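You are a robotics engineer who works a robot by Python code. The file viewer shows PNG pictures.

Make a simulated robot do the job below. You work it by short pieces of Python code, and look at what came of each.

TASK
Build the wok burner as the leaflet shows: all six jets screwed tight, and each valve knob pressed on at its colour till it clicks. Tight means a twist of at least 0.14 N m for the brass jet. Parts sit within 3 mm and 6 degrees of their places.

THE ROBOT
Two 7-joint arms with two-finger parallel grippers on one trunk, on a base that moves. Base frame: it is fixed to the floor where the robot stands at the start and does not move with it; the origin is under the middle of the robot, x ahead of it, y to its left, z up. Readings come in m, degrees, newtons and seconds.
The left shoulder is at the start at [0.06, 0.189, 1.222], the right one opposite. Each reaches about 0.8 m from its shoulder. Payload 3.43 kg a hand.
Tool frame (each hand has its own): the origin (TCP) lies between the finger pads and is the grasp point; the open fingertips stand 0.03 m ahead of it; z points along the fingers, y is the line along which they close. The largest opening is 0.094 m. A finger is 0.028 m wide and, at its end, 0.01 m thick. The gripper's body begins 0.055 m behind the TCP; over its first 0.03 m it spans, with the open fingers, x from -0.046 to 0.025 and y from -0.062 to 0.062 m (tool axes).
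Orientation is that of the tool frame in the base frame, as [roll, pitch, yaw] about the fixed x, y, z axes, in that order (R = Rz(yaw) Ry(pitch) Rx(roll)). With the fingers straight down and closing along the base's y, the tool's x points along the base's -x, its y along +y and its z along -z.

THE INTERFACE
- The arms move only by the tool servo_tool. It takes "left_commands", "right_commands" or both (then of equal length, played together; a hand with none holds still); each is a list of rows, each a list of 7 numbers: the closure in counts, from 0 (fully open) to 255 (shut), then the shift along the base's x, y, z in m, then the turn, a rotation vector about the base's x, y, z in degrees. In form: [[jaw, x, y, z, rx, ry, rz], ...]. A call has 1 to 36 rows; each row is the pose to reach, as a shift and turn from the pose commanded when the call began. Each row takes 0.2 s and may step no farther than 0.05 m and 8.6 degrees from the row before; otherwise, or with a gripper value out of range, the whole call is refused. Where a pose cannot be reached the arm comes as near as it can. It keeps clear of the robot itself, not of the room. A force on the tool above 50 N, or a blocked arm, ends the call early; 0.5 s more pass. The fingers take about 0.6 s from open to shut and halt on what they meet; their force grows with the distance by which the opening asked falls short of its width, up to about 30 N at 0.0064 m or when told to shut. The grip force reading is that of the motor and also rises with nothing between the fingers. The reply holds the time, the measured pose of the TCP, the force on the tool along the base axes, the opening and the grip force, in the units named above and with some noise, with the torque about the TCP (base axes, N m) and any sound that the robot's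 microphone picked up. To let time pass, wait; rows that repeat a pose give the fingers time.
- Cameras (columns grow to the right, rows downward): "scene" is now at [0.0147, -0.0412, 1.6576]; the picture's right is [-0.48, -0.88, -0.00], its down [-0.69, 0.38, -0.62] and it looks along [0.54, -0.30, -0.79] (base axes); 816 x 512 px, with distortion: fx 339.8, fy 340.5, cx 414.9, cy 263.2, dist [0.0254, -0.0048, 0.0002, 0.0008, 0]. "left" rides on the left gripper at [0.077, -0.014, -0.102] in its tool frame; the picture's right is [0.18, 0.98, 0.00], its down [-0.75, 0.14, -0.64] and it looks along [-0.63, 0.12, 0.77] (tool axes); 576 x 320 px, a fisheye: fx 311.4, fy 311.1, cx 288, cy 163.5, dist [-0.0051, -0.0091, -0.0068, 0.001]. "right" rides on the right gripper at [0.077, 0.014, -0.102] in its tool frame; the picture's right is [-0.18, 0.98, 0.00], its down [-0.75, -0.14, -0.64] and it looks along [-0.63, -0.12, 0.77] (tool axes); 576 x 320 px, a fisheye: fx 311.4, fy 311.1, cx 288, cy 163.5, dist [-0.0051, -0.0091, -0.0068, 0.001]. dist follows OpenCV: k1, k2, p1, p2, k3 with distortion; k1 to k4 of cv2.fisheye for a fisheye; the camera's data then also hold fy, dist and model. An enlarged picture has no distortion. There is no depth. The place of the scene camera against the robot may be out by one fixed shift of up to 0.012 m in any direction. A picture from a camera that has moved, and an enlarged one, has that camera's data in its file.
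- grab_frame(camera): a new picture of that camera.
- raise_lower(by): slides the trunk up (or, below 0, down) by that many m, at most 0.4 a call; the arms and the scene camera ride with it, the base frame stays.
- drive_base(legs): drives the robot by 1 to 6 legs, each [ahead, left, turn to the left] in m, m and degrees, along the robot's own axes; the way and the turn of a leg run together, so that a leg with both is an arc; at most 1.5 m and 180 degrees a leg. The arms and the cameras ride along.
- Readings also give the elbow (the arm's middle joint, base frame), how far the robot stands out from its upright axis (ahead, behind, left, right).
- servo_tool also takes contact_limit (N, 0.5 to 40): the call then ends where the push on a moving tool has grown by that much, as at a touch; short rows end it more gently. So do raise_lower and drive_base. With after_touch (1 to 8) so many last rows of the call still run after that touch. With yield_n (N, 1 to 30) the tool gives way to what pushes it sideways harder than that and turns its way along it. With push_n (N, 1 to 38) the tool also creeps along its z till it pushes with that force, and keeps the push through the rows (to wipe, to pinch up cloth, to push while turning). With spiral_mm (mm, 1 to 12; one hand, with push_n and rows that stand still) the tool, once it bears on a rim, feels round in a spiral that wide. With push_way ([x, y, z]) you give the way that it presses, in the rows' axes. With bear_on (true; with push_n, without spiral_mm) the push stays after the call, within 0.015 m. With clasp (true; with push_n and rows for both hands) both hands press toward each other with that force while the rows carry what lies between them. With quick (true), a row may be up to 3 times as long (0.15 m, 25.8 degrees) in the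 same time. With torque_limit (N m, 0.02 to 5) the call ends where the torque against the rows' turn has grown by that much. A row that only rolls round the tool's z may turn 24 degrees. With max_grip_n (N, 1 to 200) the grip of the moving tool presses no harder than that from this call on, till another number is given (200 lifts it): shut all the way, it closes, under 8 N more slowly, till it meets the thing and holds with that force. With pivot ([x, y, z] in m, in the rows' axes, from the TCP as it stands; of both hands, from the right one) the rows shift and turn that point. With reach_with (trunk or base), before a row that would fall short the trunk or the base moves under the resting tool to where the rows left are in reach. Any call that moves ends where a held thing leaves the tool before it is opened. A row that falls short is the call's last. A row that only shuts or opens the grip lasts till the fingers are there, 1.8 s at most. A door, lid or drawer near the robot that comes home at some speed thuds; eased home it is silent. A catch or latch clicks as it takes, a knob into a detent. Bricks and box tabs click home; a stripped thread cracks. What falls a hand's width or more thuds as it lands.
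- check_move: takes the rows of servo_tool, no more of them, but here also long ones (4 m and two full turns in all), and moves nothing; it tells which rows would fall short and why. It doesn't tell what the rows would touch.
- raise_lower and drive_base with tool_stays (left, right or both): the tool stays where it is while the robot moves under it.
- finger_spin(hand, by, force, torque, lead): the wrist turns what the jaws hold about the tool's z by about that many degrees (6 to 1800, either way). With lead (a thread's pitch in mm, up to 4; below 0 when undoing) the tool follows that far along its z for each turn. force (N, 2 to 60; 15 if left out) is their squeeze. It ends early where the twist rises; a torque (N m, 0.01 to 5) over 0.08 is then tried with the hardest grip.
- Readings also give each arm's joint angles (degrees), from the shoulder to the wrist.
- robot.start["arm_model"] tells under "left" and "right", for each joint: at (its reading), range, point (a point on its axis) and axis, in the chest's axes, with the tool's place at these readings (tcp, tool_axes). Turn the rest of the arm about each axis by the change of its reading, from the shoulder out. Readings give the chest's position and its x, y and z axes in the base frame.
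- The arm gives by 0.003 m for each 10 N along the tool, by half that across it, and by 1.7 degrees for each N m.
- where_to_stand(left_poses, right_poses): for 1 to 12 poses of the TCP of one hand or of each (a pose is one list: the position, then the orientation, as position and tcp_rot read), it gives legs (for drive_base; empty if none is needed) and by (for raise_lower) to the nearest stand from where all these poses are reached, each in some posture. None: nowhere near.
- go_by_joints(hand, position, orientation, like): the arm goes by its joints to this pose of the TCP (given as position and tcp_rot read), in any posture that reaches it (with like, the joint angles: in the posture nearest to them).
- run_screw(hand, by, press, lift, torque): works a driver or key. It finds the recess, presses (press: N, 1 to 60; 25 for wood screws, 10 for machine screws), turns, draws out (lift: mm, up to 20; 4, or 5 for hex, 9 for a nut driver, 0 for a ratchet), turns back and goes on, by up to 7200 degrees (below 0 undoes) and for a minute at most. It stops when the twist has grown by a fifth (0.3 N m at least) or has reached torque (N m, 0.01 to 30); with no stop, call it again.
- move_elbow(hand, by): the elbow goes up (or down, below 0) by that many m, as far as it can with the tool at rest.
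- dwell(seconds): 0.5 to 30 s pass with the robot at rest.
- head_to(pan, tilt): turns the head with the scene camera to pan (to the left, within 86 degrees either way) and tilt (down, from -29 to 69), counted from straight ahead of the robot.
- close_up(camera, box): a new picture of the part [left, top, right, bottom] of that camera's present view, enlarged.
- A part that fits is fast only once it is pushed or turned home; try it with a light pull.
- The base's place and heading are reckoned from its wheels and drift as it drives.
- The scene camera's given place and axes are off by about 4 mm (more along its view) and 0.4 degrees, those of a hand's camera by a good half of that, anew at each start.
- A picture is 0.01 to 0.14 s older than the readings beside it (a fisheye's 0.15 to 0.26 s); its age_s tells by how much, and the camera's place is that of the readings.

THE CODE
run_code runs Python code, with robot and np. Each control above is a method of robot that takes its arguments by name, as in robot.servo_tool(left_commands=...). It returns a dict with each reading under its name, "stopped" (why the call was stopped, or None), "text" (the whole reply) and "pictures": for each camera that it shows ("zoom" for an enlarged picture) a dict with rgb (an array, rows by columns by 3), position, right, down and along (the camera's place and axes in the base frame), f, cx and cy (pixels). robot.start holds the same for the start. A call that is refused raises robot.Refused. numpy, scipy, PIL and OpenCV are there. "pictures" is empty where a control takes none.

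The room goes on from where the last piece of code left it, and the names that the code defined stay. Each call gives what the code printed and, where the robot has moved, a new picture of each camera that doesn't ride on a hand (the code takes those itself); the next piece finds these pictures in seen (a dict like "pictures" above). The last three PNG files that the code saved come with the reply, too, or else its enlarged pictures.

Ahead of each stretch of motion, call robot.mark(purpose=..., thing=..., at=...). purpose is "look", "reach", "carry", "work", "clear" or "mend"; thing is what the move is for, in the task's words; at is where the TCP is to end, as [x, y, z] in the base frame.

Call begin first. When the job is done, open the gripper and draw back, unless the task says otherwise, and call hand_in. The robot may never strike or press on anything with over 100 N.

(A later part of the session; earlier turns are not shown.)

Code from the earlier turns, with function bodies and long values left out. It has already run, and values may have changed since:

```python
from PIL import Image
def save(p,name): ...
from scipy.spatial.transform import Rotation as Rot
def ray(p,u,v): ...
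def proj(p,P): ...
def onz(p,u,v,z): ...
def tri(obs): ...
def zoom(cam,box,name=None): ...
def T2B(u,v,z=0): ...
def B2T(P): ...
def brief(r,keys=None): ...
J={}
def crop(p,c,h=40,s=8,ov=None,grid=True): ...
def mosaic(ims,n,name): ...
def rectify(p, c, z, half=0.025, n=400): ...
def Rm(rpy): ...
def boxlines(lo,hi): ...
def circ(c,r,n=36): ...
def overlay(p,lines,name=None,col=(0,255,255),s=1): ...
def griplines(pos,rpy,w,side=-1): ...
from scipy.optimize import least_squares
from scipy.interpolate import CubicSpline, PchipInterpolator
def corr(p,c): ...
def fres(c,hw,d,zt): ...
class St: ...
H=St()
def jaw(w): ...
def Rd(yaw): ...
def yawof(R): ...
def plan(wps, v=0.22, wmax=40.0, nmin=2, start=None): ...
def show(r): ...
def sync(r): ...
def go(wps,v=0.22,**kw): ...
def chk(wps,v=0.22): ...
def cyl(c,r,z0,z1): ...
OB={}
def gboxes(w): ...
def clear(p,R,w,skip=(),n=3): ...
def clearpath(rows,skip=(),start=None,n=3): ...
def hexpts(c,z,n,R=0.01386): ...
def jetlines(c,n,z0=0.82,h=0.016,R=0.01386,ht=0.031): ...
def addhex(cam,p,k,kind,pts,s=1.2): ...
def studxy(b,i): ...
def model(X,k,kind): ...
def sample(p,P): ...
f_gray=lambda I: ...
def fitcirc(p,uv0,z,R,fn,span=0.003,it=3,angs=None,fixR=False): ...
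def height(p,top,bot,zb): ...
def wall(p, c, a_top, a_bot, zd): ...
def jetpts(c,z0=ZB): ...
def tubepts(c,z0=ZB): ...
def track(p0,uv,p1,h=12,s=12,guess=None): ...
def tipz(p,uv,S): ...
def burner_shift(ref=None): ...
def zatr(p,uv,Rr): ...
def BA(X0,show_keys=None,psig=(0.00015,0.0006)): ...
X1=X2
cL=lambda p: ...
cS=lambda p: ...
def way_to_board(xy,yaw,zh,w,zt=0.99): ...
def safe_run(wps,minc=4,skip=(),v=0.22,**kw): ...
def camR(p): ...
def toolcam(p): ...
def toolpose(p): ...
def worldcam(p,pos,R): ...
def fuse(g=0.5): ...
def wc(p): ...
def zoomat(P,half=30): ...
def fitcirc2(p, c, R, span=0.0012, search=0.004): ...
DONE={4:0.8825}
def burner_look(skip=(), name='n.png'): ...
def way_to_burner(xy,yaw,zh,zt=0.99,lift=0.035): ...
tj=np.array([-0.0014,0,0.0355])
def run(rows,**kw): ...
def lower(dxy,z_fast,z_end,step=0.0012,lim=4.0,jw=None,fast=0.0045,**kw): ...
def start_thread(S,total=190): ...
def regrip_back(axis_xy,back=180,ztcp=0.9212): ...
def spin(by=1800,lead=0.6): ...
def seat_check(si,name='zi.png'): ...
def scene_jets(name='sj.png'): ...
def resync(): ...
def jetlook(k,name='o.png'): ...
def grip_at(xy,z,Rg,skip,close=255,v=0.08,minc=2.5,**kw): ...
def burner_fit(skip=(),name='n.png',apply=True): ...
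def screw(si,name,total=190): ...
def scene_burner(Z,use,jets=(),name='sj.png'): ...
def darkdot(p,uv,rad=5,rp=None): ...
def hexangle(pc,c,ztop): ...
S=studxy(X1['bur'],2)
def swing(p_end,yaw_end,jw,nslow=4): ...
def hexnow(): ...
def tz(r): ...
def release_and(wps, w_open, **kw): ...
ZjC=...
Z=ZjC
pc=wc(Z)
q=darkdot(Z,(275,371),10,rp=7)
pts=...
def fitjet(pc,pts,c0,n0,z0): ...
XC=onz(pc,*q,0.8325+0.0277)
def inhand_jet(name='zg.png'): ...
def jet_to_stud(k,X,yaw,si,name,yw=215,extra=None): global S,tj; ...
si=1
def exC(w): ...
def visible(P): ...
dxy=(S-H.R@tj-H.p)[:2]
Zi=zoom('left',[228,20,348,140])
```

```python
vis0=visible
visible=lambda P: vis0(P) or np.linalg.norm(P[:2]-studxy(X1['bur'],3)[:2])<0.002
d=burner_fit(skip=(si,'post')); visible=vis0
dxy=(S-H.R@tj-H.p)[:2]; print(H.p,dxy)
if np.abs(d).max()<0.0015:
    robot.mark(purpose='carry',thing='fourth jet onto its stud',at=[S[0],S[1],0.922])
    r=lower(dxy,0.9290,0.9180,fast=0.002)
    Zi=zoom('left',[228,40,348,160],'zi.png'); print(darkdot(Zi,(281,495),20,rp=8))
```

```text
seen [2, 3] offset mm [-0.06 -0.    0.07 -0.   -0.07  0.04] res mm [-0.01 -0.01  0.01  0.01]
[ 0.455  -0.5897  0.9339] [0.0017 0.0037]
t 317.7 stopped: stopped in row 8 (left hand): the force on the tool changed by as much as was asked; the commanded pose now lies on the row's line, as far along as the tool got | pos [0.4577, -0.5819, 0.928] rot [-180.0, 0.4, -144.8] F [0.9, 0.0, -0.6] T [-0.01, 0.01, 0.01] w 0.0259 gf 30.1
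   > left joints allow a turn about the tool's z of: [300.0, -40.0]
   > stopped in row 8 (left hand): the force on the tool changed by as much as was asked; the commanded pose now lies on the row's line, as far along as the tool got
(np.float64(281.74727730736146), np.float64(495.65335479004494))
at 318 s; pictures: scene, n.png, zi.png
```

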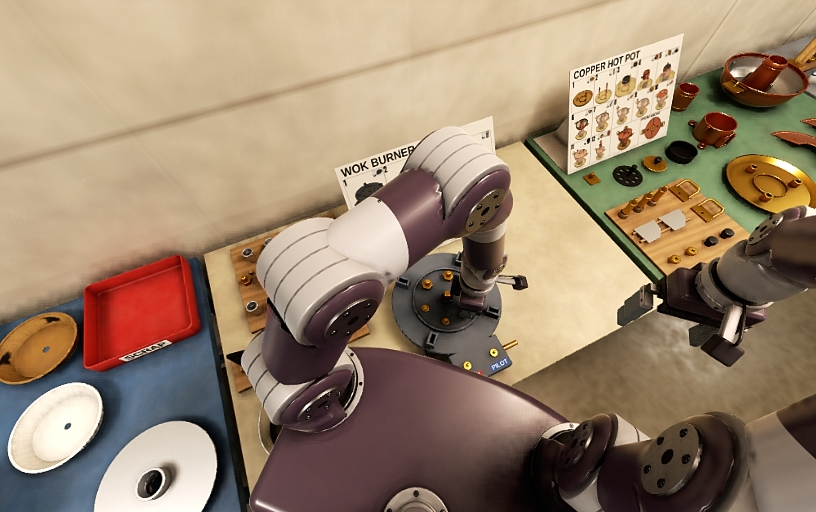

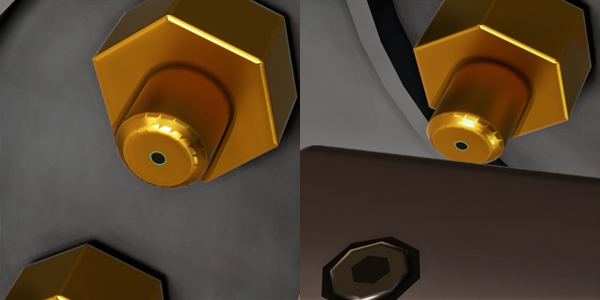

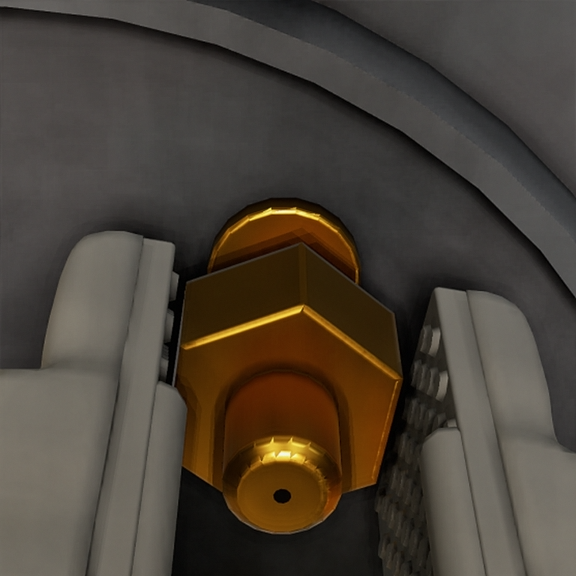

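```python
fuse(0); tj=onz(toolcam(Zi),281.7,495.6,0.0378-0.0277); tj[2]=0.0378
H.p[:2]=np.array(H.last['left_position'][:2])
visible=lambda P: vis0(P) or np.linalg.norm(P[:2]-studxy(X1['bur'],3)[:2])<0.002
d=burner_fit(skip=(si,'post')); visible=vis0
dxy=(S-H.R@tj-H.p)[:2]; print(H.p,tj,dxy)
overlay(wc(Zi),[circ(S-[0,0,0.0085],0.0088)],'zi.png',s=2)
```

```text
seen [2, 3] offset mm [-1.47  1.84  0.23 -0.01 -0.18  0.17] res mm [-0.01 -0.03  0.01  0.03]
[ 0.4592 -0.5837  0.9278] [-0.0015  0.0003  0.0378] [-0.0033 -0.003 ]
at 318 s; pictures: n.png, zi.png
```

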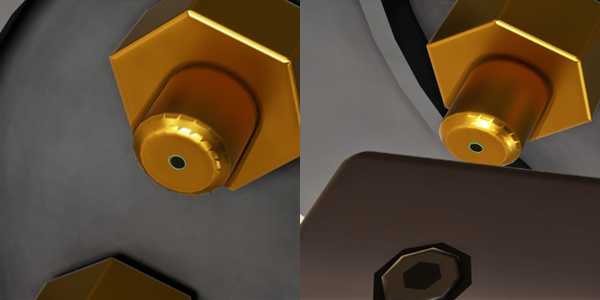

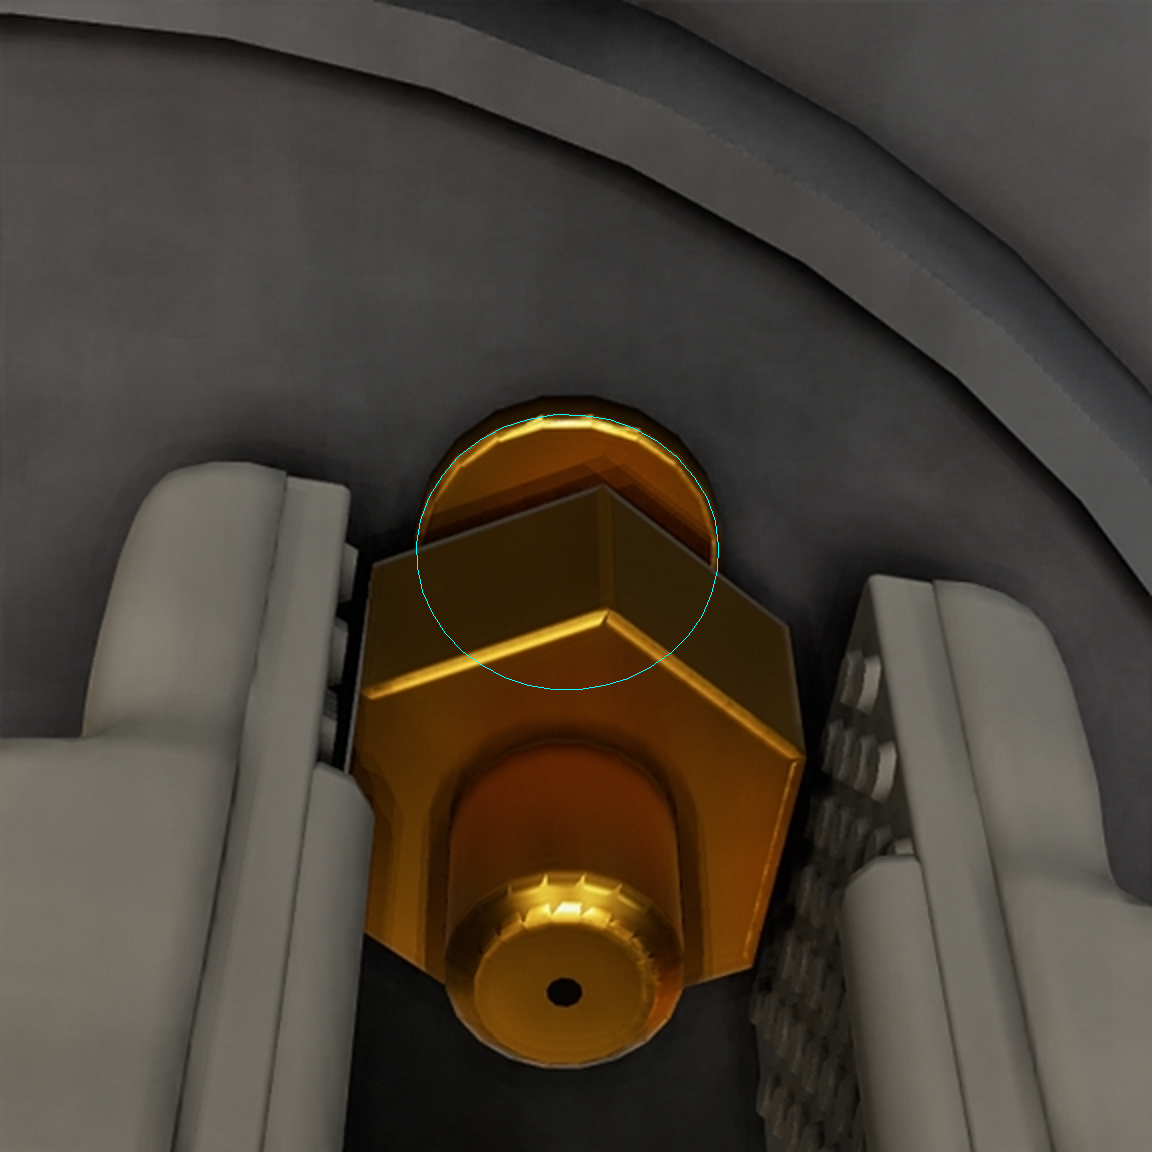

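```python
robot.mark(purpose='mend',thing='fourth jet onto its stud',at=[S[0],S[1],0.923])
dxy=dxy+[-0.0001,-0.0001]
rows=[[255,dxy[0]*a,dxy[1]*a,dz,0,0,0] for a,dz in [(0.15,0.0006),(0.5,0.0008),(0.85,0.0008),(1,0.0005),(1,0)]]+[[255,dxy[0],dxy[1],-0.0011*(i+1),0,0,0] for i in range(7)]
r=run(rows,contact_limit=4)
fuse(0); visible=lambda P: vis0(P) or np.linalg.norm(P[:2]-studxy(X1['bur'],3)[:2])<0.002
d=burner_fit(skip=(si,'post')); visible=vis0; print('stud minus jet',(S-H.R@tj-H.p)*1000,H.p)
```

```text
t 320.3 stopped: stopped in row 10 (left hand): the force on the tool changed by as much as was asked; the commanded pose now lies on the row's line, as far along as the tool got | pos [0.4554, -0.5845, 0.925] rot [-180.0, 0.3, -144.8] F [0.5, -0.9, -0.2] T [0.03, -0.01, -0.03] w 0.0259 gf 30.1
   > left joints allow a turn about the tool's z of: [300.0, -40.0]
   > stopped in row 10 (left hand): the force on the tool changed by as much as was asked; the commanded pose now lies on the row's line, as far along as the tool got
seen [2, 3] offset mm [ 1.43  0.28 -0.45  0.01  0.38 -0.1 ] res mm [ 0.04  0.03 -2.46 -3.48]
stud minus jet [1.5341 0.3809 1.7157] [ 0.4543 -0.5871  0.9254]
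at 320 s; pictures: scene, n.png
```

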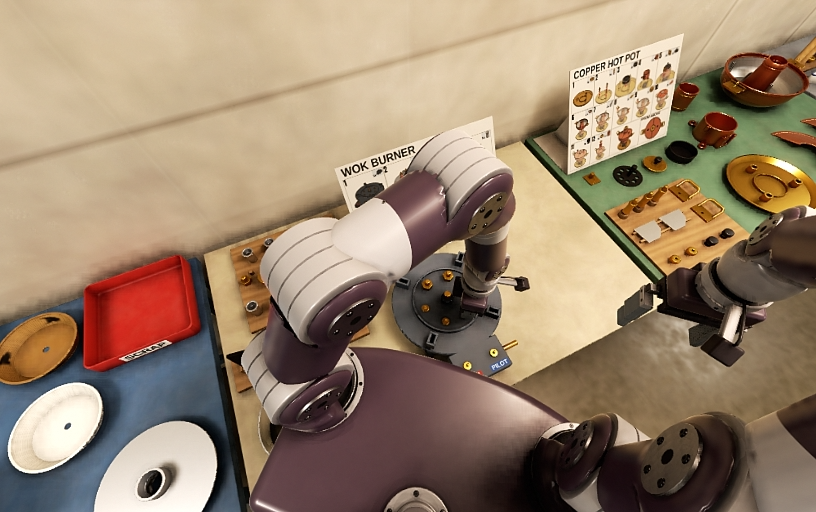

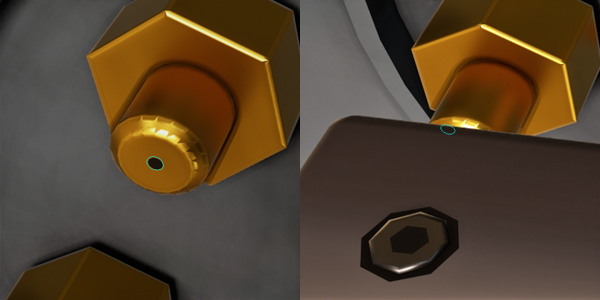

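```python
def roll(total,vmax=22):
    n=int(np.ceil((abs(total)-vmax*0.9)/vmax))+2; vel=np.ones(n); vel[0]=vel[-1]=0.42
    while (vel/vel.sum()*abs(total)).max()>23.5: n+=1; vel=np.ones(n); vel[0]=vel[-1]=0.42
    return np.cumsum(vel)/vel.sum()
PITCH=0.00125; WOPEN=jaw(0.037)
def first_stroke(S,tj,total):
    e=H.R@np.array([tj[0]+0.0005,tj[1],0]); e[2]=0; z0=0.8855+tj[2]
    H.p[:2]=(S-e)[:2]
    r=run([[255,0,0,0,0,0,-float(a)*total] for a in roll(total,20)],push_n=6,torque_limit=0.15,pivot=[float(x) for x in e])
    print('z',z0,'->',r['left_position'][2]); H.p[2]=z0-PITCH*total/360
    H.p[:2]=(S-H.R@np.array([tj[0]+0.0005,tj[1],0]))[:2]
    return r
def back_stroke(xy,z,total,pushed=False):
    F=np.array(H.last['left_ft_force']); un=np.r_[F[:2]*0.00015,max(0,F[2])*0.0003] if pushed else np.zeros(3)
    fin=np.r_[np.array(xy[:2])-H.p[:2],un[2]+z-H.p[2]]
    rows=([[255,*un,0,0,0]] if pushed else [])+[[WOPEN,*un,0,0,0]]
    for a in roll(total): rows.append([WOPEN,*(un+(fin-un)*min(1,a*1.3)),0,0,float(a*total)])
    r=run(rows); H.p=np.r_[xy[:2],z]; return r
def centre_look(ztip,name='zi.png'):
    Z=zoom('left',[228,40,348,160],name); q=darkdot(Z,(281,490),30,rp=8)
    t=onz(toolcam(Z),*q,H.p[2]-ztip); t[0]+=0.0003; t[2]=0; e=H.R@t; print('tip px',np.round(q,1),'jet off the axis, mm',(e[:2]*1000).round(2)); return e
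robot.mark(purpose='work',thing='screw the fourth jet tight',at=[S[0],S[1],0.921])
F0=np.array(H.last['left_ft_force']); tj=np.array([-0.0017,0.0002,0.0381])
r=first_stroke(S,tj,275)
if not r['stopped']:
    F1=np.array(r['left_ft_force']); AX=S+np.r_[(F0+F1)[:2]*0.00015/2,0]
    r=back_stroke(AX,0.9210,300,pushed=True)
    e=centre_look(0.8855-0.001+0.0277); print(toolpose(fuse(0))[0]); save(H.pic,'l.png')
```

```text
t 323.8 stopped: None | pos [0.4567, -0.5869, 0.923] rot [-179.9, 0.5, -59.7] F [0.4, 2.4, 4.9] T [-0.03, 0.07, 0.01] w 0.0259 gf 29.6
   > left joints allow a turn about the tool's z of: [20.0, -320.0]
z 0.9236 -> 0.923
t 327.9 stopped: None | pos [0.4547, -0.586, 0.9199] rot [179.7, 0.2, -119.8] F [0.0, 0.7, -0.2] T [-0.02, -0.02, -0.02] w 0.0368 gf 0.0
   > left joints allow a turn about the tool's z of: [320.0, -10.0]
tip px [278.4 506.3] jet off the axis, mm [0.77 1.37]
[ 0.4518 -0.5861  0.9201]
at 328 s; pictures: scene, zi.png, l.png
```

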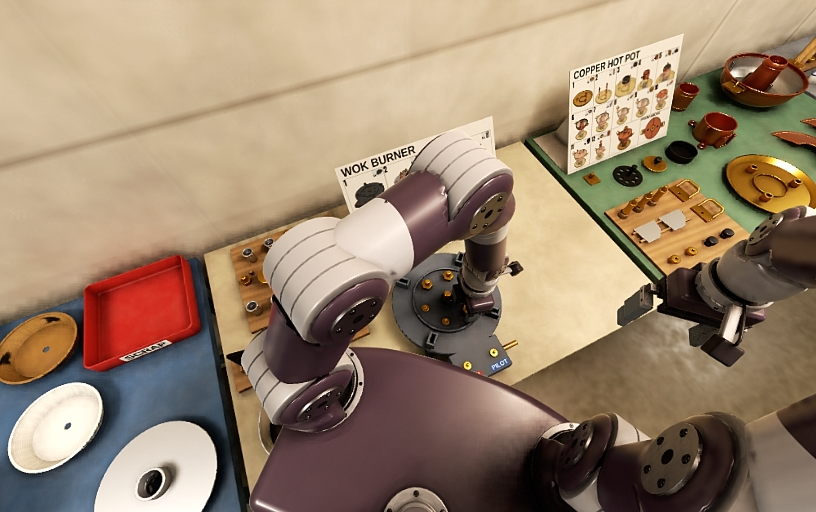

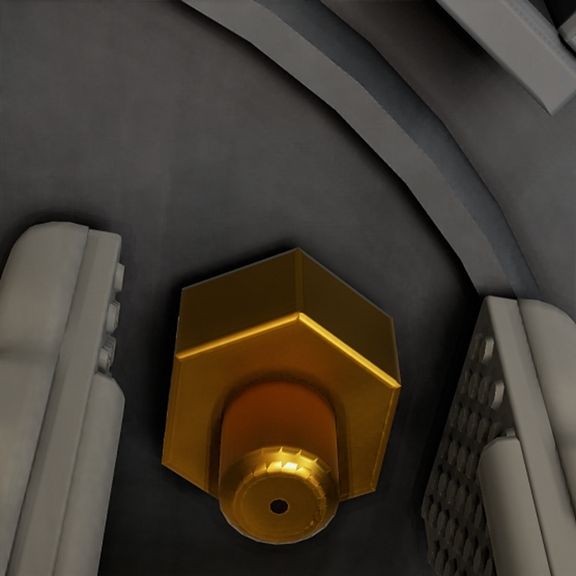

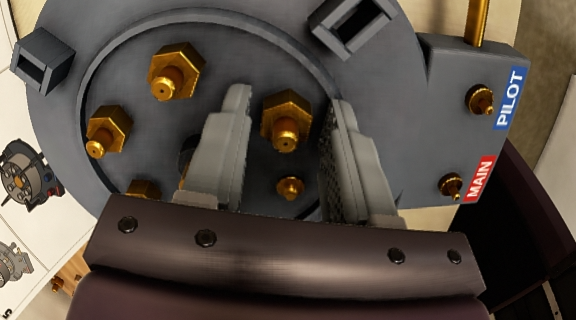

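```python
print(H.p,S); d=burner_fit(skip=(si,'post'),apply=False); print(H.p-d); e=centre_look(0.8845+0.0277)
print(toolpose(fuse(0))[0])
```

```text
[ 0.457  -0.5856  0.921 ] [ 0.4569 -0.5857  0.8894]
seen [0, 2, 3] offset mm [ 1.4   2.27 -0.55 -0.91  0.44  0.79] res mm [-0.76 -0.05  0.16  0.14 -0.02 -0.07]
[ 0.4556 -0.5878  0.9216]
tip px [278.4 506.3] jet off the axis, mm [0.76 1.37]
[ 0.4518 -0.5861  0.9201]
at 328 s; pictures: n.png, zi.png
```

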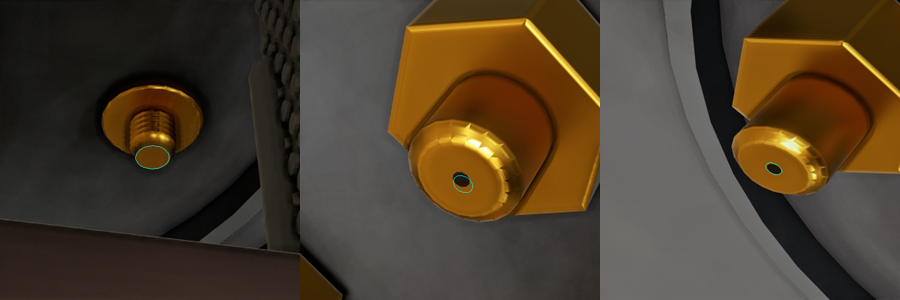

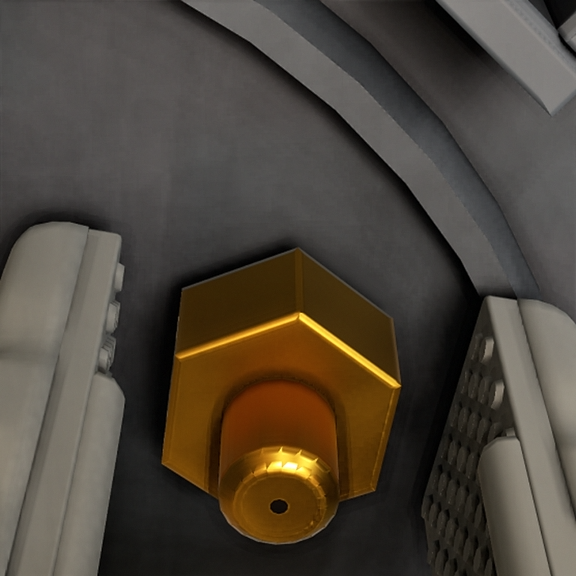

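```python
def fore_stroke(total,zfoot,vmax=22,lim=0.09,shift=(0,0)):
    r=run([[H.j,shift[0],shift[1],0,0,0,0],[255,shift[0],shift[1],0,0,0,0]] if np.abs(shift).max()>0.0004 else [[255,0,0,0,0,0,0]])
    if not 0.023<r['left_grip_width']<0.028: print('bad grip'); return None
    e=centre_look(zfoot+0.0277); y0=r['left_tcp_rot'][2]; z0=H.p[2]; p0=H.p.copy()
    r=run([[255,0,0,-PITCH*total/360*float(a),0,0,-float(a)*total] for a in roll(total,vmax)],torque_limit=lim,pivot=[float(x) for x in e])
    H.turned=(y0-r['left_tcp_rot'][2]+20)%360-20; H.axis=p0+e
    if r['stopped']:
        H.p=p0+e-Rot.from_rotvec([0,0,-H.turned],degrees=True).apply(e); H.p[2]=z0-PITCH*H.turned/360; H.R=Rd(r['left_tcp_rot'][2])
    print('turned',round(H.turned,1)); return r
r=fore_stroke(300,0.8845,shift=e[:2]*0.7)
if r and not r['stopped']:
    r=back_stroke(H.axis,0.9210,300); e=centre_look(0.8835+0.0277)
    r=fore_stroke(300,0.8835,vmax=11)
```

```text
t 328.6 stopped: None | pos [0.4567, -0.5852, 0.9202] rot [179.6, 0.1, -119.9] F [1.0, -2.6, -0.5] T [-0.06, -0.02, 0.03] w 0.0258 gf 29.9
   > left joints allow a turn about the tool's z of: [320.0, -10.0]
tip px [283.3 503.8] jet off the axis, mm [0.21 1.24]
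t 332.0 stopped: None | pos [0.4552, -0.5847, 0.9186] rot [179.6, 0.4, -60.2] F [-6.6, -2.9, -0.6] T [-0.01, 0.0, 0.04] w 0.0258 gf 29.7
   > left joints allow a turn about the tool's z of: [20.0, -320.0]
turned 300.3
t 336.6 stopped: None | pos [0.4562, -0.5827, 0.9214] rot [179.7, 0.5, -119.7] F [0.7, -0.2, 0.8] T [-0.01, 0.04, 0.01] w 0.0367 gf 0.1
   > left joints allow a turn about the tool's z of: [320.0, -20.0]
tip px [273.5 477. ] jet off the axis, mm [ 0.27 -1.42]
t 337.4 stopped: None | pos [0.4553, -0.5834, 0.9208] rot [179.8, 0.6, -119.9] F [0.8, -2.1, -0.3] T [0.0, -0.01, 0.01] w 0.0255 gf 29.9
   > left joints allow a turn about the tool's z of: [320.0, -20.0]
tip px [285.3 480.6] jet off the axis, mm [-0.66 -0.63]
t 343.5 stopped: None | pos [0.4552, -0.583, 0.9201] rot [179.8, 0.5, -59.9] F [1.1, -1.7, 2.8] T [-0.02, 0.01, 0.03] w 0.0255 gf 30.0
   > left joints allow a turn about the tool's z of: [20.0, -320.0]
turned 300.0
at 343 s; pictures: scene, zi.png
```

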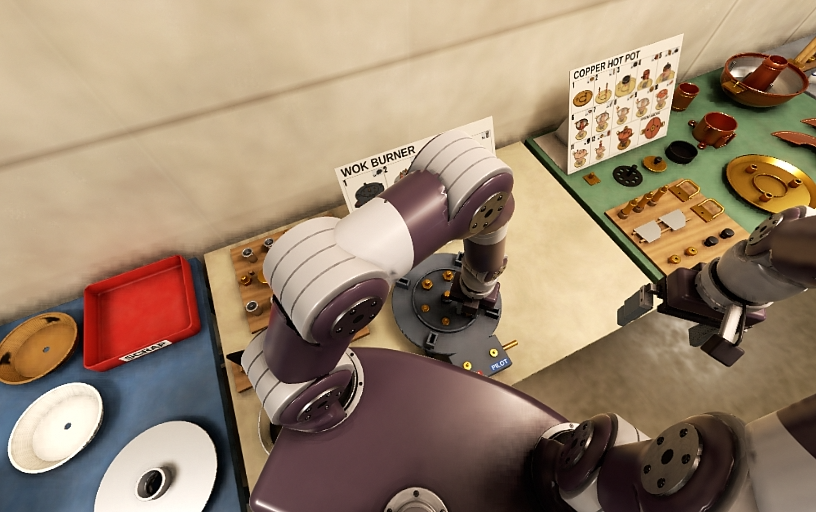

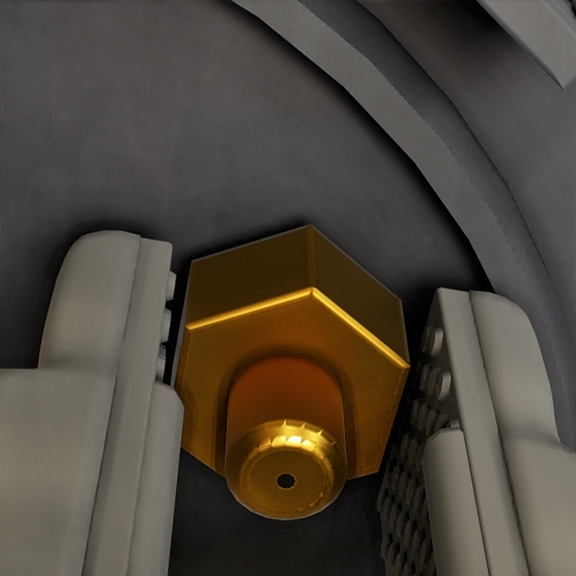

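```python
r=back_stroke(H.axis,0.9208,240); e=centre_look(0.8825+0.0277)
r=fore_stroke(240,0.8825,vmax=7.3,lim=0.08)
```

```text
t 347.0 stopped: None | pos [0.4547, -0.5833, 0.9212] rot [180.0, 0.3, -179.7] F [-0.4, 0.5, 0.7] T [-0.02, 0.01, -0.01] w 0.0367 gf 0.0
   > left joints allow a turn about the tool's z of: [260.0, -70.0]
tip px [268.5 490.1] jet off the axis, mm [ 1.11 -1.06]
t 347.5 stopped: None | pos [0.4561, -0.5845, 0.9203] rot [-179.8, 0.2, -179.7] F [-1.0, -2.9, 0.7] T [-0.09, 0.03, 0.03] w 0.0257 gf 29.8
   > left joints allow a turn about the tool's z of: [260.0, -70.0]
tip px [280.8 491.8] jet off the axis, mm [1.09 0.17]
t 353.4 stopped: stopped in row 27 (left hand): the torque grew by the amount asked; the commanded pose is now the measured one | pos [0.4564, -0.5841, 0.9208] rot [180.0, 0.6, -2.6] F [-1.0, -2.7, 0.3] T [-0.01, 0.02, -0.09] w 0.0257 gf 30.2
   > left joints allow a turn about the tool's z of: [80.0, -260.0]
   > stopped in row 27 (left hand): the torque grew by the amount asked; the commanded pose is now the measured one
turned 182.9
at 353 s; pictures: scene, zi.png
```

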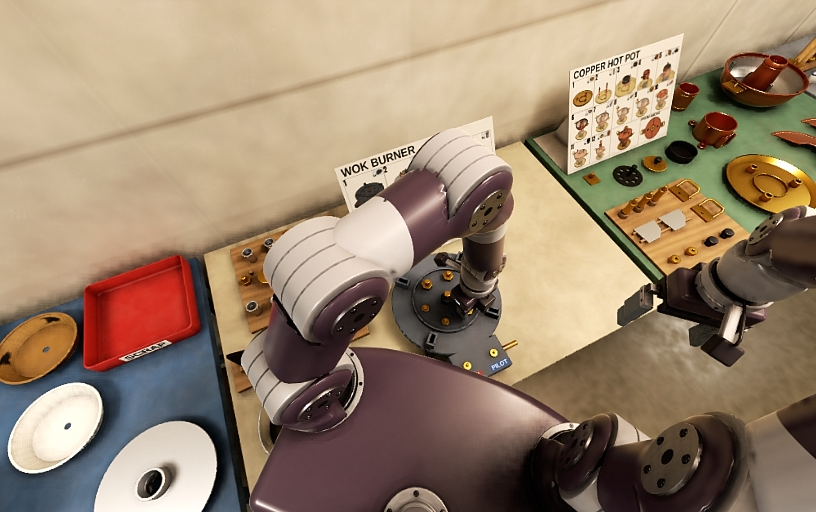

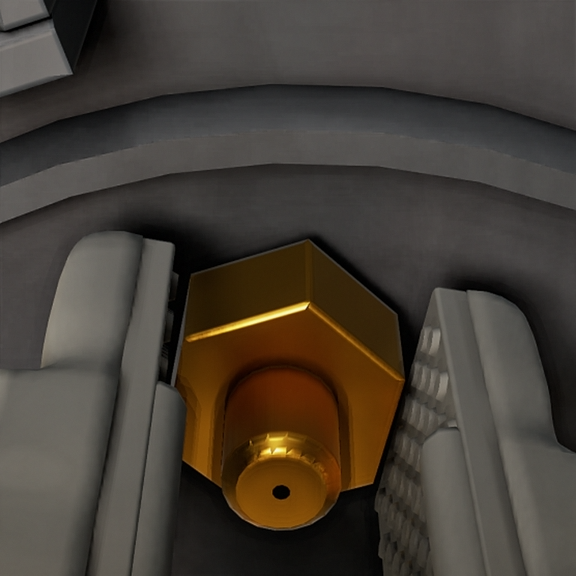

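```python
def nudge(a):
    n=max(1,int(np.ceil(a/3.0)))
    r=robot.servo_tool(left_commands=[[255,0,0,0,0,0,-a*(i+1)/n] for i in range(n)]); H.last=r; H.R=Rot.from_rotvec([0,0,-a],degrees=True).as_matrix()@H.R
    extra=[l for l in r['text'].split('\n') if not l.startswith(('time_s','left','right_','trunk','robot x','stands','chest','head pan'))]
    print(r['time_s'],'yaw',r['left_tcp_rot'][2],'T',r['left_wrist_torque'],'F',r['left_ft_force'],extra); return tz(r)
n0=hexnow(); tot=0; a=5
for i in range(8):
    t=nudge(a); tot+=a
    if t>=0.19: break
    a=5 if t>0.14 else 10
print(tot); hexnow()
```

```text
tip px [281.6 493.5] flats 27.0 yaw -2.6
354.1 yaw -7.3 T [0.01, 0.04, 0.14] F [-0.7, -3.1, 0.6] []
355.2 yaw -17.2 T [-0.04, -0.01, 0.25] F [-1.6, -2.7, 2.0] []
15
tip px [281.6 494.5] flats 12.0 yaw -17.6
at 355 s; pictures: scene, zi.png
```

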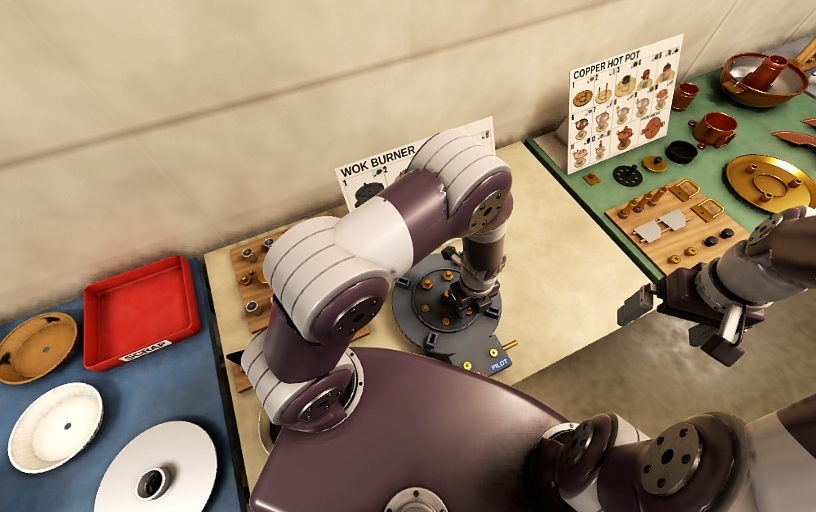

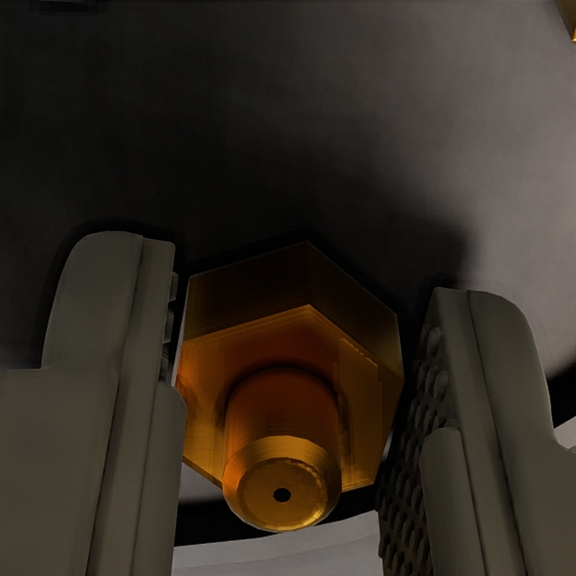

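```python
def plan(wps,v=0.22,wmax=40.0,nmin=2,start=None,aout=4.5):
    p0,Rs,j0=start or (H.p,H.R,H.j)
    P=np.array([p0]+[w[0] for w in wps],float)
    rv=[np.zeros(3)]
    for w in wps:
        x=Rot.from_matrix(w[1]@Rs.T).as_rotvec(degrees=True); m=np.linalg.norm(x)
        if m>1e-6:
            alt=x*(m-360)/m
            if np.linalg.norm(alt-rv[-1])<np.linalg.norm(x-rv[-1]): x=alt
        rv.append(x)
    rv=np.array(rv)
    Jw=np.array([j0]+[w[2] for w in wps],float)
    seg=np.maximum(np.maximum(np.linalg.norm(np.diff(P,axis=0),axis=1)/v,np.linalg.norm(np.diff(rv,axis=0),axis=1)/wmax),1e-3)
    t=np.r_[0,np.cumsum(seg)]
    f=PchipInterpolator(t,np.c_[Jw,P-p0,rv])
    n=max(nmin,int(np.ceil(t[-1]/0.2))+1)
    while True:
        k=np.arange(1,n+1); a=min(2.5,n/2); b=min(aout,n/1.6)
        vel=np.minimum(np.minimum(1,(k-0.3)/a),np.sin(np.minimum(1,(n-k+0.8)/b)*np.pi/2)**2); s=np.cumsum(vel)/vel.sum()*t[-1]
        rows=f(s); full=np.vstack([f(0),rows])
        dp=np.linalg.norm(np.diff(full[:,1:4],axis=0),axis=1).max()
        Rr=Rot.from_rotvec(full[:,4:],degrees=True); dr=np.degrees((Rr[1:]*Rr[:-1].inv()).magnitude()).max()
        if dp<=min(0.049,v*0.2*1.1) and dr<=8.5: break
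        n+=1
    rows[:,0]=np.clip(rows[:,0],0,255)
    return rows
def path(pts,yaw_end,w_end=None,y0=None,turn=(0.04,0.93),wat=(0.2,0.7)):
    # way points; the turn and the opening are spread along the way
    y0=yawof(H.R) if y0 is None else y0
    y0=y0+360 if y0<-85 else y0
    P=np.array([H.p]+[np.array(p,float) for p in pts]); s=np.r_[0,np.cumsum(np.linalg.norm(np.diff(P,axis=0),axis=1))]; s/=s[-1]
    j1=H.j if w_end is None else jaw(w_end); out=[]
    for p,x in zip(P[1:],s[1:]):
        a=np.clip((x-turn[0])/(turn[1]-turn[0]),0,1); b=np.clip((x-wat[0])/(wat[1]-wat[0]),0,1)
        out.append((p,Rd(y0+(yaw_end-y0)*a),H.j+(j1-H.j)*b))
    return out
H.p[:2]=(S-[0.0005,0.0003,0])[:2]; H.R=Rm(H.last['left_tcp_rot'])
DONE[1]=0.882; OB['s1']=jetpts(studxy(X1['bur'],1),0.8825)
F_=J['F']
robot.mark(purpose='reach',thing='fifth jet',at=[*F_[:2],0.8675])
r=release_and(lambda:path([H.p+[0,0,0.025],[0.50,-0.56,0.98],[0.68,-0.44,1.005],[0.85,-0.285,0.975],[F_[0]-0.004,F_[1]-0.003,0.93],[F_[0],F_[1],0.899]],143,0.036,turn=(0.0,0.94)),0.037,minc=2)
if r:
    Zs12=zoom('scene',[400,262,496,338]); b=scene_burner(Zs12,[0,5,4,3,2],[1,2,3,4])
    ZjF,XF=jetlook('F'); print(H.p,toolpose(H.pic)[0])
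```

```text
28 [(4.5, 's1', 'f-', 0), (7.5, 'rim', 'f+', 0), (9.7, 'sock2', 'f+', 0), (12.5, 'cap', 'f-', 27)]
t 362.1 stopped: None | pos [0.9185, -0.2278, 0.8979] rot [-179.8, 0.0, 142.6] F [0.2, -0.9, -0.3] T [-0.01, -0.01, -0.04] w 0.0368 gf 0.0
   > left joints allow a turn about the tool's z of: [130.0, -210.0]
shift mm [-0.34 -0.13] turn deg -0.01 res [-0.11  0.11 -0.03  0.1   0.11 -0.03  0.05 -0.08 -0.02 -0.09]
 jet 1 foot z 0.8823 side mm 0.12
 jet 2 foot z 0.8821 side mm 0.06
 jet 3 foot z 0.882 side mm 0.01
 jet 4 foot z 0.882 side mm 0.07
tip px [262.1 343.7] pred [277.6 335.4] pos [ 0.9176 -0.2313  0.8602] moved [-0.2012 -1.8721]
[ 0.9179 -0.229   0.8985] [ 0.9175 -0.2293  0.8982]
at 362 s; pictures: scene, sj.png, l.png, o.png
```

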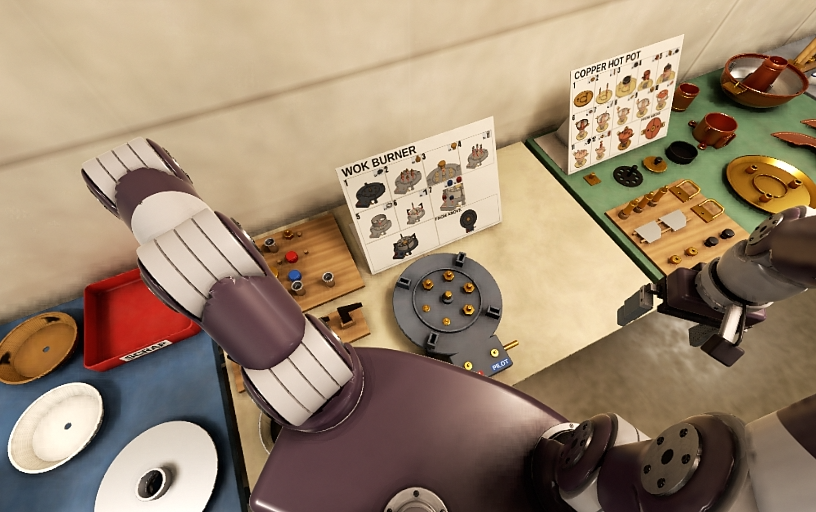

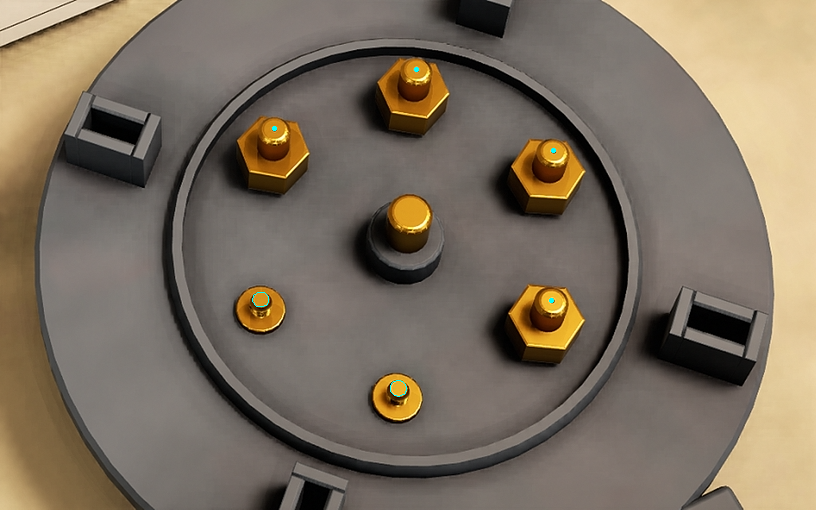

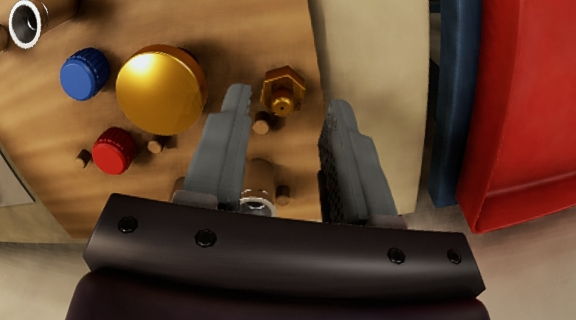

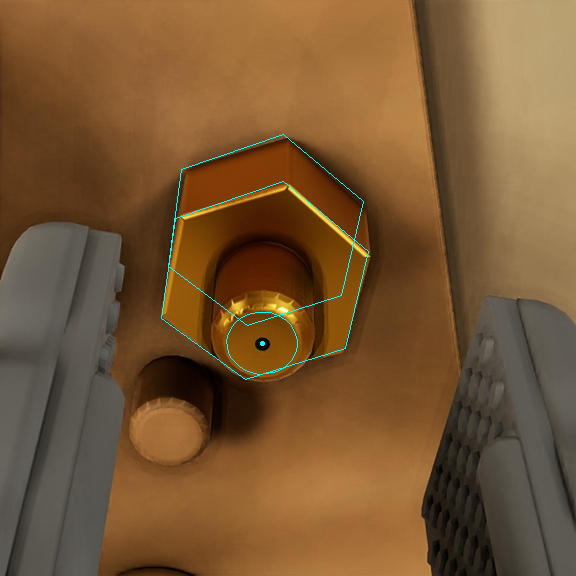

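```python
Ycap=wc(zoom('left',[105,35,220,150])); Yblue=wc(zoom('left',[50,40,120,110])); Yred=wc(zoom('left',[80,115,150,185]))
Zs13=zoom('scene',[240,220,376,305])
mosaic([Image.fromarray(y['rgb']) for y in (Ycap,Yblue,Yred)],3,'parts.png')
def jet_to_stud(k,X,yaw,si,name,pts,yw=225):
    global tj,S
    r=grip_at(X,0.8672,Rd(yaw),('jet'+k,))
    if r is None or r['stopped'] or not 0.023<r['left_grip_width']<0.028: return None
    tj=inhand_jet(); del OB['jet'+k]
    if np.abs(tj[:2]).max()>0.003: return None
    S=studxy(X1['bur'],si); T=S-Rd(yw)@tj; d=np.array(pts[-1][:2])-T[:2]; d/=np.linalg.norm(d)
    robot.mark(purpose='carry',thing=name+' to its stud',at=[S[0],S[1],0.921])
    r=safe_run(path([H.p+[0,0,0.035]]+pts+[np.r_[T[:2]+d*0.012,0.975],np.r_[T[:2],0.945],np.r_[T[:2],0.9335]],yw,y0=yaw,turn=(0.08,0.9)),minc=3)
    if r is None or r['stopped']: return None
    cmd=H.p.copy(); save(fuse(0),'l.png'); d=burner_fit(skip=(si,'post')); dxy=(S-H.R@tj-H.p)[:2]; print('commanded',cmd,'picture',toolpose(H.pic)[0],'correction',dxy)
    return dxy
si=0
dxy=jet_to_stud('F',XF,143,si,'fifth jet',[[0.87,-0.27,0.975],[0.68,-0.42,1.005]])
```

```text
[(4.9, 'cap', 'F-', 2), (10.7, 'peg3', 'f-', 1), (40.2, 't6', 'f-', 1)]
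t 363.6 stopped: None | pos [0.9171, -0.2299, 0.8678] rot [-179.7, -0.1, 142.6] F [-0.8, 0.0, 0.5] T [0.02, -0.02, 0.01] w 0.0255 gf 30.0
   > left joints allow a turn about the tool's z of: [130.0, -210.0]
tip px [279.  505.6] foot in tool [-0.0013 -0.      0.0358]
19 [(6.2, 'peg3', 'f-', 0), (22.0, 'rim', 'f+', 18), (23.8, 'cap', 'F-', 0), (27.5, 's1', 'f-', 18)]
t 368.3 stopped: None | pos [0.4721, -0.5304, 0.934] rot [-179.9, 0.0, -135.6] F [1.0, 0.6, -0.8] T [-0.01, 0.02, 0.0] w 0.0255 gf 30.4
   > left joints allow a turn about the tool's z of: [310.0, -200.0]
seen [1, 3, 4] offset mm [ 1.32  1.08 -0.53  0.35  0.    0.22] res mm [-0.03 -1.48 -0.03  0.2   0.05 -0.09]
commanded [ 0.4729 -0.5311  0.9335] picture [ 0.4714 -0.5309  0.9333] correction [0.0013 0.0011]
at 368 s; pictures: scene, zg.png, l.png, n.png
```

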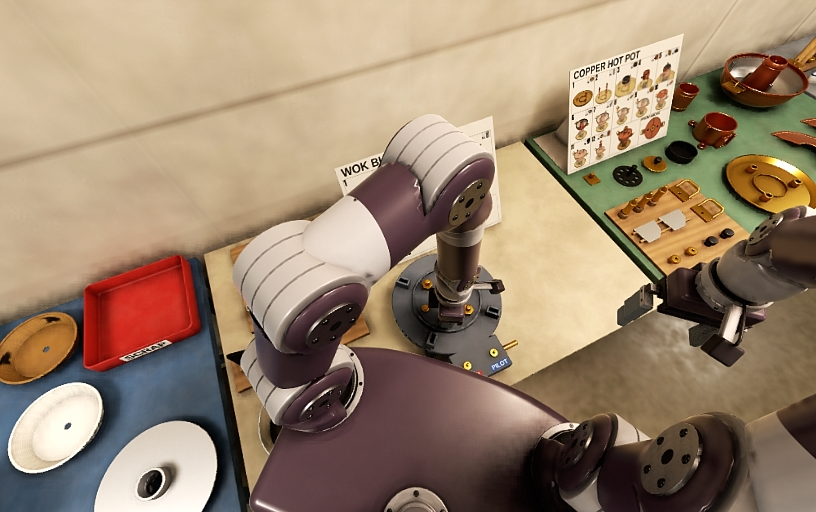

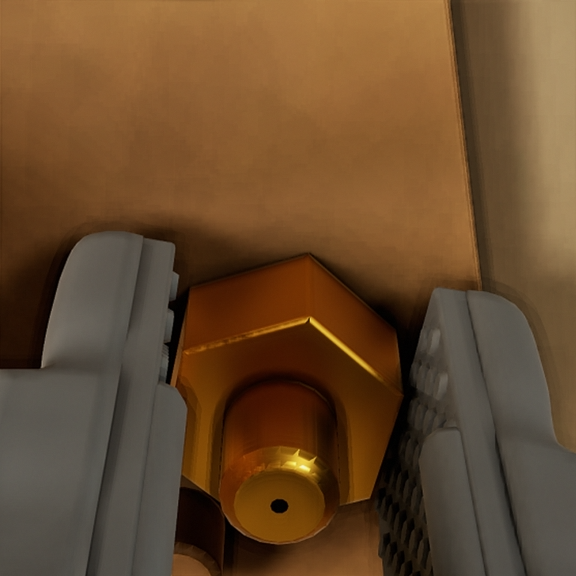

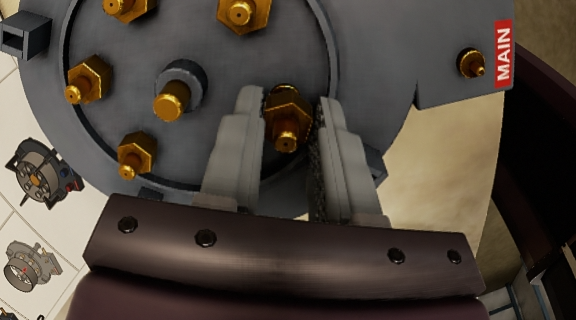

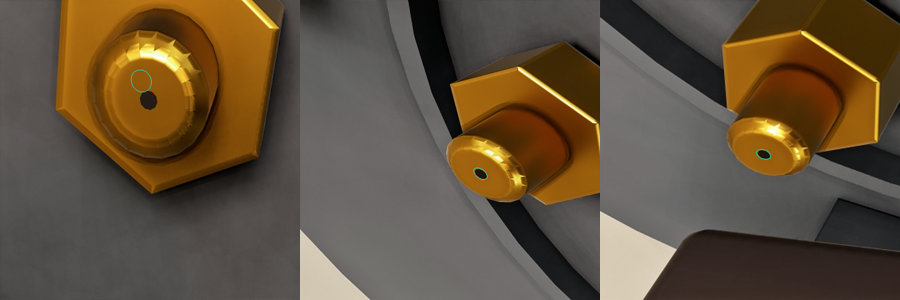

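```python
def findhole(pc,P,search=0.004):
    c=proj(pc,circ(P,0.00085,12)); g=proj(pc,P)[0]; rp=float(np.linalg.norm(c-g,axis=1).mean())
    q=darkdot(pc,g,int(rp/0.00085*search),rp=max(1.5,rp)); return onz(pc,*q,P[2])
def burner_fit(skip=(),name='n.png',apply=True,extra=()):
    ims=[];ob=[]
    Rr_=Rot.from_matrix([Rm(H.last['left_tcp_rot']),toolpose(H.pic)[1]]).mean().as_matrix(); R_keep=H.R; H.R=Rr_
    for i in range(6):
        if i in skip: continue
        P=studxy(X1['bur'],i)
        if i in DONE: P[2]=0.8821+0.0277
        if not visible(P): continue
        Z=zoomat(P,28); pc=wc(Z)
        if i in DONE: X=findhole(pc,P); L=[circ(X,0.001)]
        else: X,sc=fitcirc2(pc,P,0.00285,search=0.0028); L=[circ(X,0.00285)]
        ob.append((i,P,X)); ims.append(overlay(pc,L).resize((300,300)))
    if ims: mosaic(ims,len(ims),name)
    o=wc(H.pic)['position']; H.R=R_keep; c0=H.p+[0,0,-0.03]
    def res(d):
        e=[]; Rq=Rot.from_rotvec(d[3:]).as_matrix()
        for i,P,X in ob:
            Q=c0+Rq@(P-c0)+d[:3]; Y=o+(X-o)*(Q[2]-o[2])/(X[2]-o[2]); e+=list((Y-Q)[:2]/0.00015)
        return np.r_[e,d[2]/0.001,d[:2]/0.01,d[3:]/0.0015]
    s=least_squares(res,np.zeros(6),x_scale=0.001,loss='cauchy',f_scale=2.0)
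    print('seen',[i for i,_,_ in ob],'offset mm',(s.x*1000).round(2),'res mm',(s.fun[:-6]*0.15).round(2))
    H.fitres=np.abs(s.fun[:-6]*0.15).max() if ob else 9
    if apply: H.p=H.p-s.x[:3]
    return s.x[:3]
d=burner_fit(skip=(si,)); dxy=(S-H.R@tj-H.p)[:2]; print(H.p,dxy)
if H.fitres<0.4 and np.abs(dxy).max()<0.003:
    robot.mark(purpose='carry',thing='fifth jet onto its stud',at=[S[0],S[1],0.921])
    r=lower(dxy*0.8,0.9285,0.9175,fast=0.002)
    fuse(0); d=burner_fit(skip=(si,)); print('stud minus jet',(S-H.R@tj-H.p)*1000,H.p)
```

```text
seen [1, 3, 4] offset mm [ 0.68  0.21 -0.44  0.35  0.08 -0.83] res mm [ 0.02  0.04 -0.06 -0.01  0.05 -0.03]
[ 0.4709 -0.5324  0.9345] [0.002  0.0013]
t 370.0 stopped: stopped in row 6 (left hand): the force on the tool changed by as much as was asked; the commanded pose now lies on the row's line, as far along as the tool got | pos [0.4743, -0.5298, 0.9283] rot [-179.9, 0.1, -135.5] F [0.1, -0.6, -1.0] T [0.02, -0.01, 0.0] w 0.0255 gf 29.6
   > left joints allow a turn about the tool's z of: [360.0, -200.0]
   > stopped in row 6 (left hand): the force on the tool changed by as much as was asked; the commanded pose now lies on the row's line, as far along as the tool got
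seen [1, 3, 4] offset mm [-2.17 -1.31  1.14  0.33 -0.36 -0.13] res mm [-0.01 -0.02 -0.06  0.01  0.08  0.01]
stud minus jet [-1.7748 -1.056  -1.97  ] [ 0.4747 -0.53    0.9272]
at 370 s; pictures: scene, n.png
```

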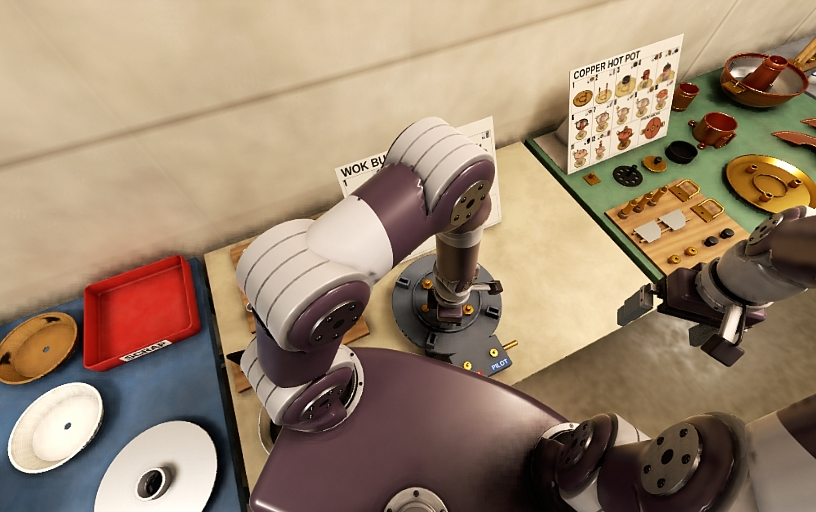

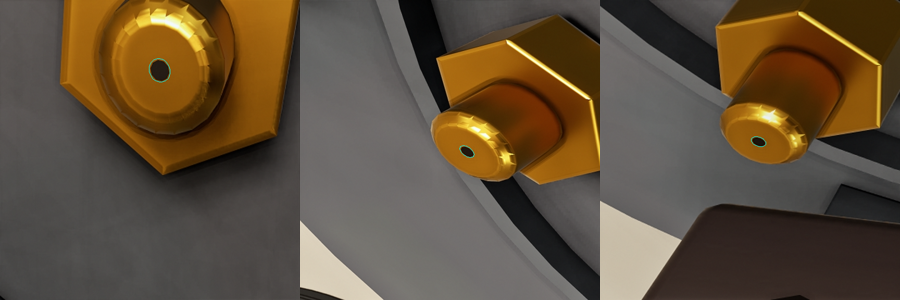

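```python
robot.mark(purpose='mend',thing='fifth jet onto its stud',at=[S[0],S[1],0.922])
ends=np.array([-0.0024,-0.0017]); p0=H.p.copy()
rows=[[255,*(ends*a),0,0,0,0] for a in (0.35,0.6,0.7,0.8,0.9,1,1,1,1)]
r=run(rows,push_n=4)
fuse(0); d=burner_fit(skip=(si,)); print('stud minus tcp',(S-H.p)*1000,H.p)
Zi=zoom('left',[228,40,348,160],'zi.png'); print(darkdot(Zi,(281,500),20,rp=8))
```

```text
t 372.0 stopped: None | pos [0.4713, -0.5323, 0.9226] rot [-179.8, 0.0, -135.5] F [-2.3, 1.2, 4.9] T [0.03, -0.01, -0.02] w 0.0255 gf 29.9
   > left joints allow a turn about the tool's z of: [360.0, -200.0]
seen [1, 2, 3, 4] offset mm [-0.02  0.24 -0.34  0.16 -0.06 -0.19] res mm [ 0.01 -0.01 -0.02  0.03 -0.   -0.01  0.01 -0.01]
stud minus tcp [  1.534    1.769  -33.5759] [ 0.4723 -0.532   0.9229]
(np.float64(279.0566759748759), np.float64(506.2785511089253))
at 372 s; pictures: scene, n.png, zi.png
```

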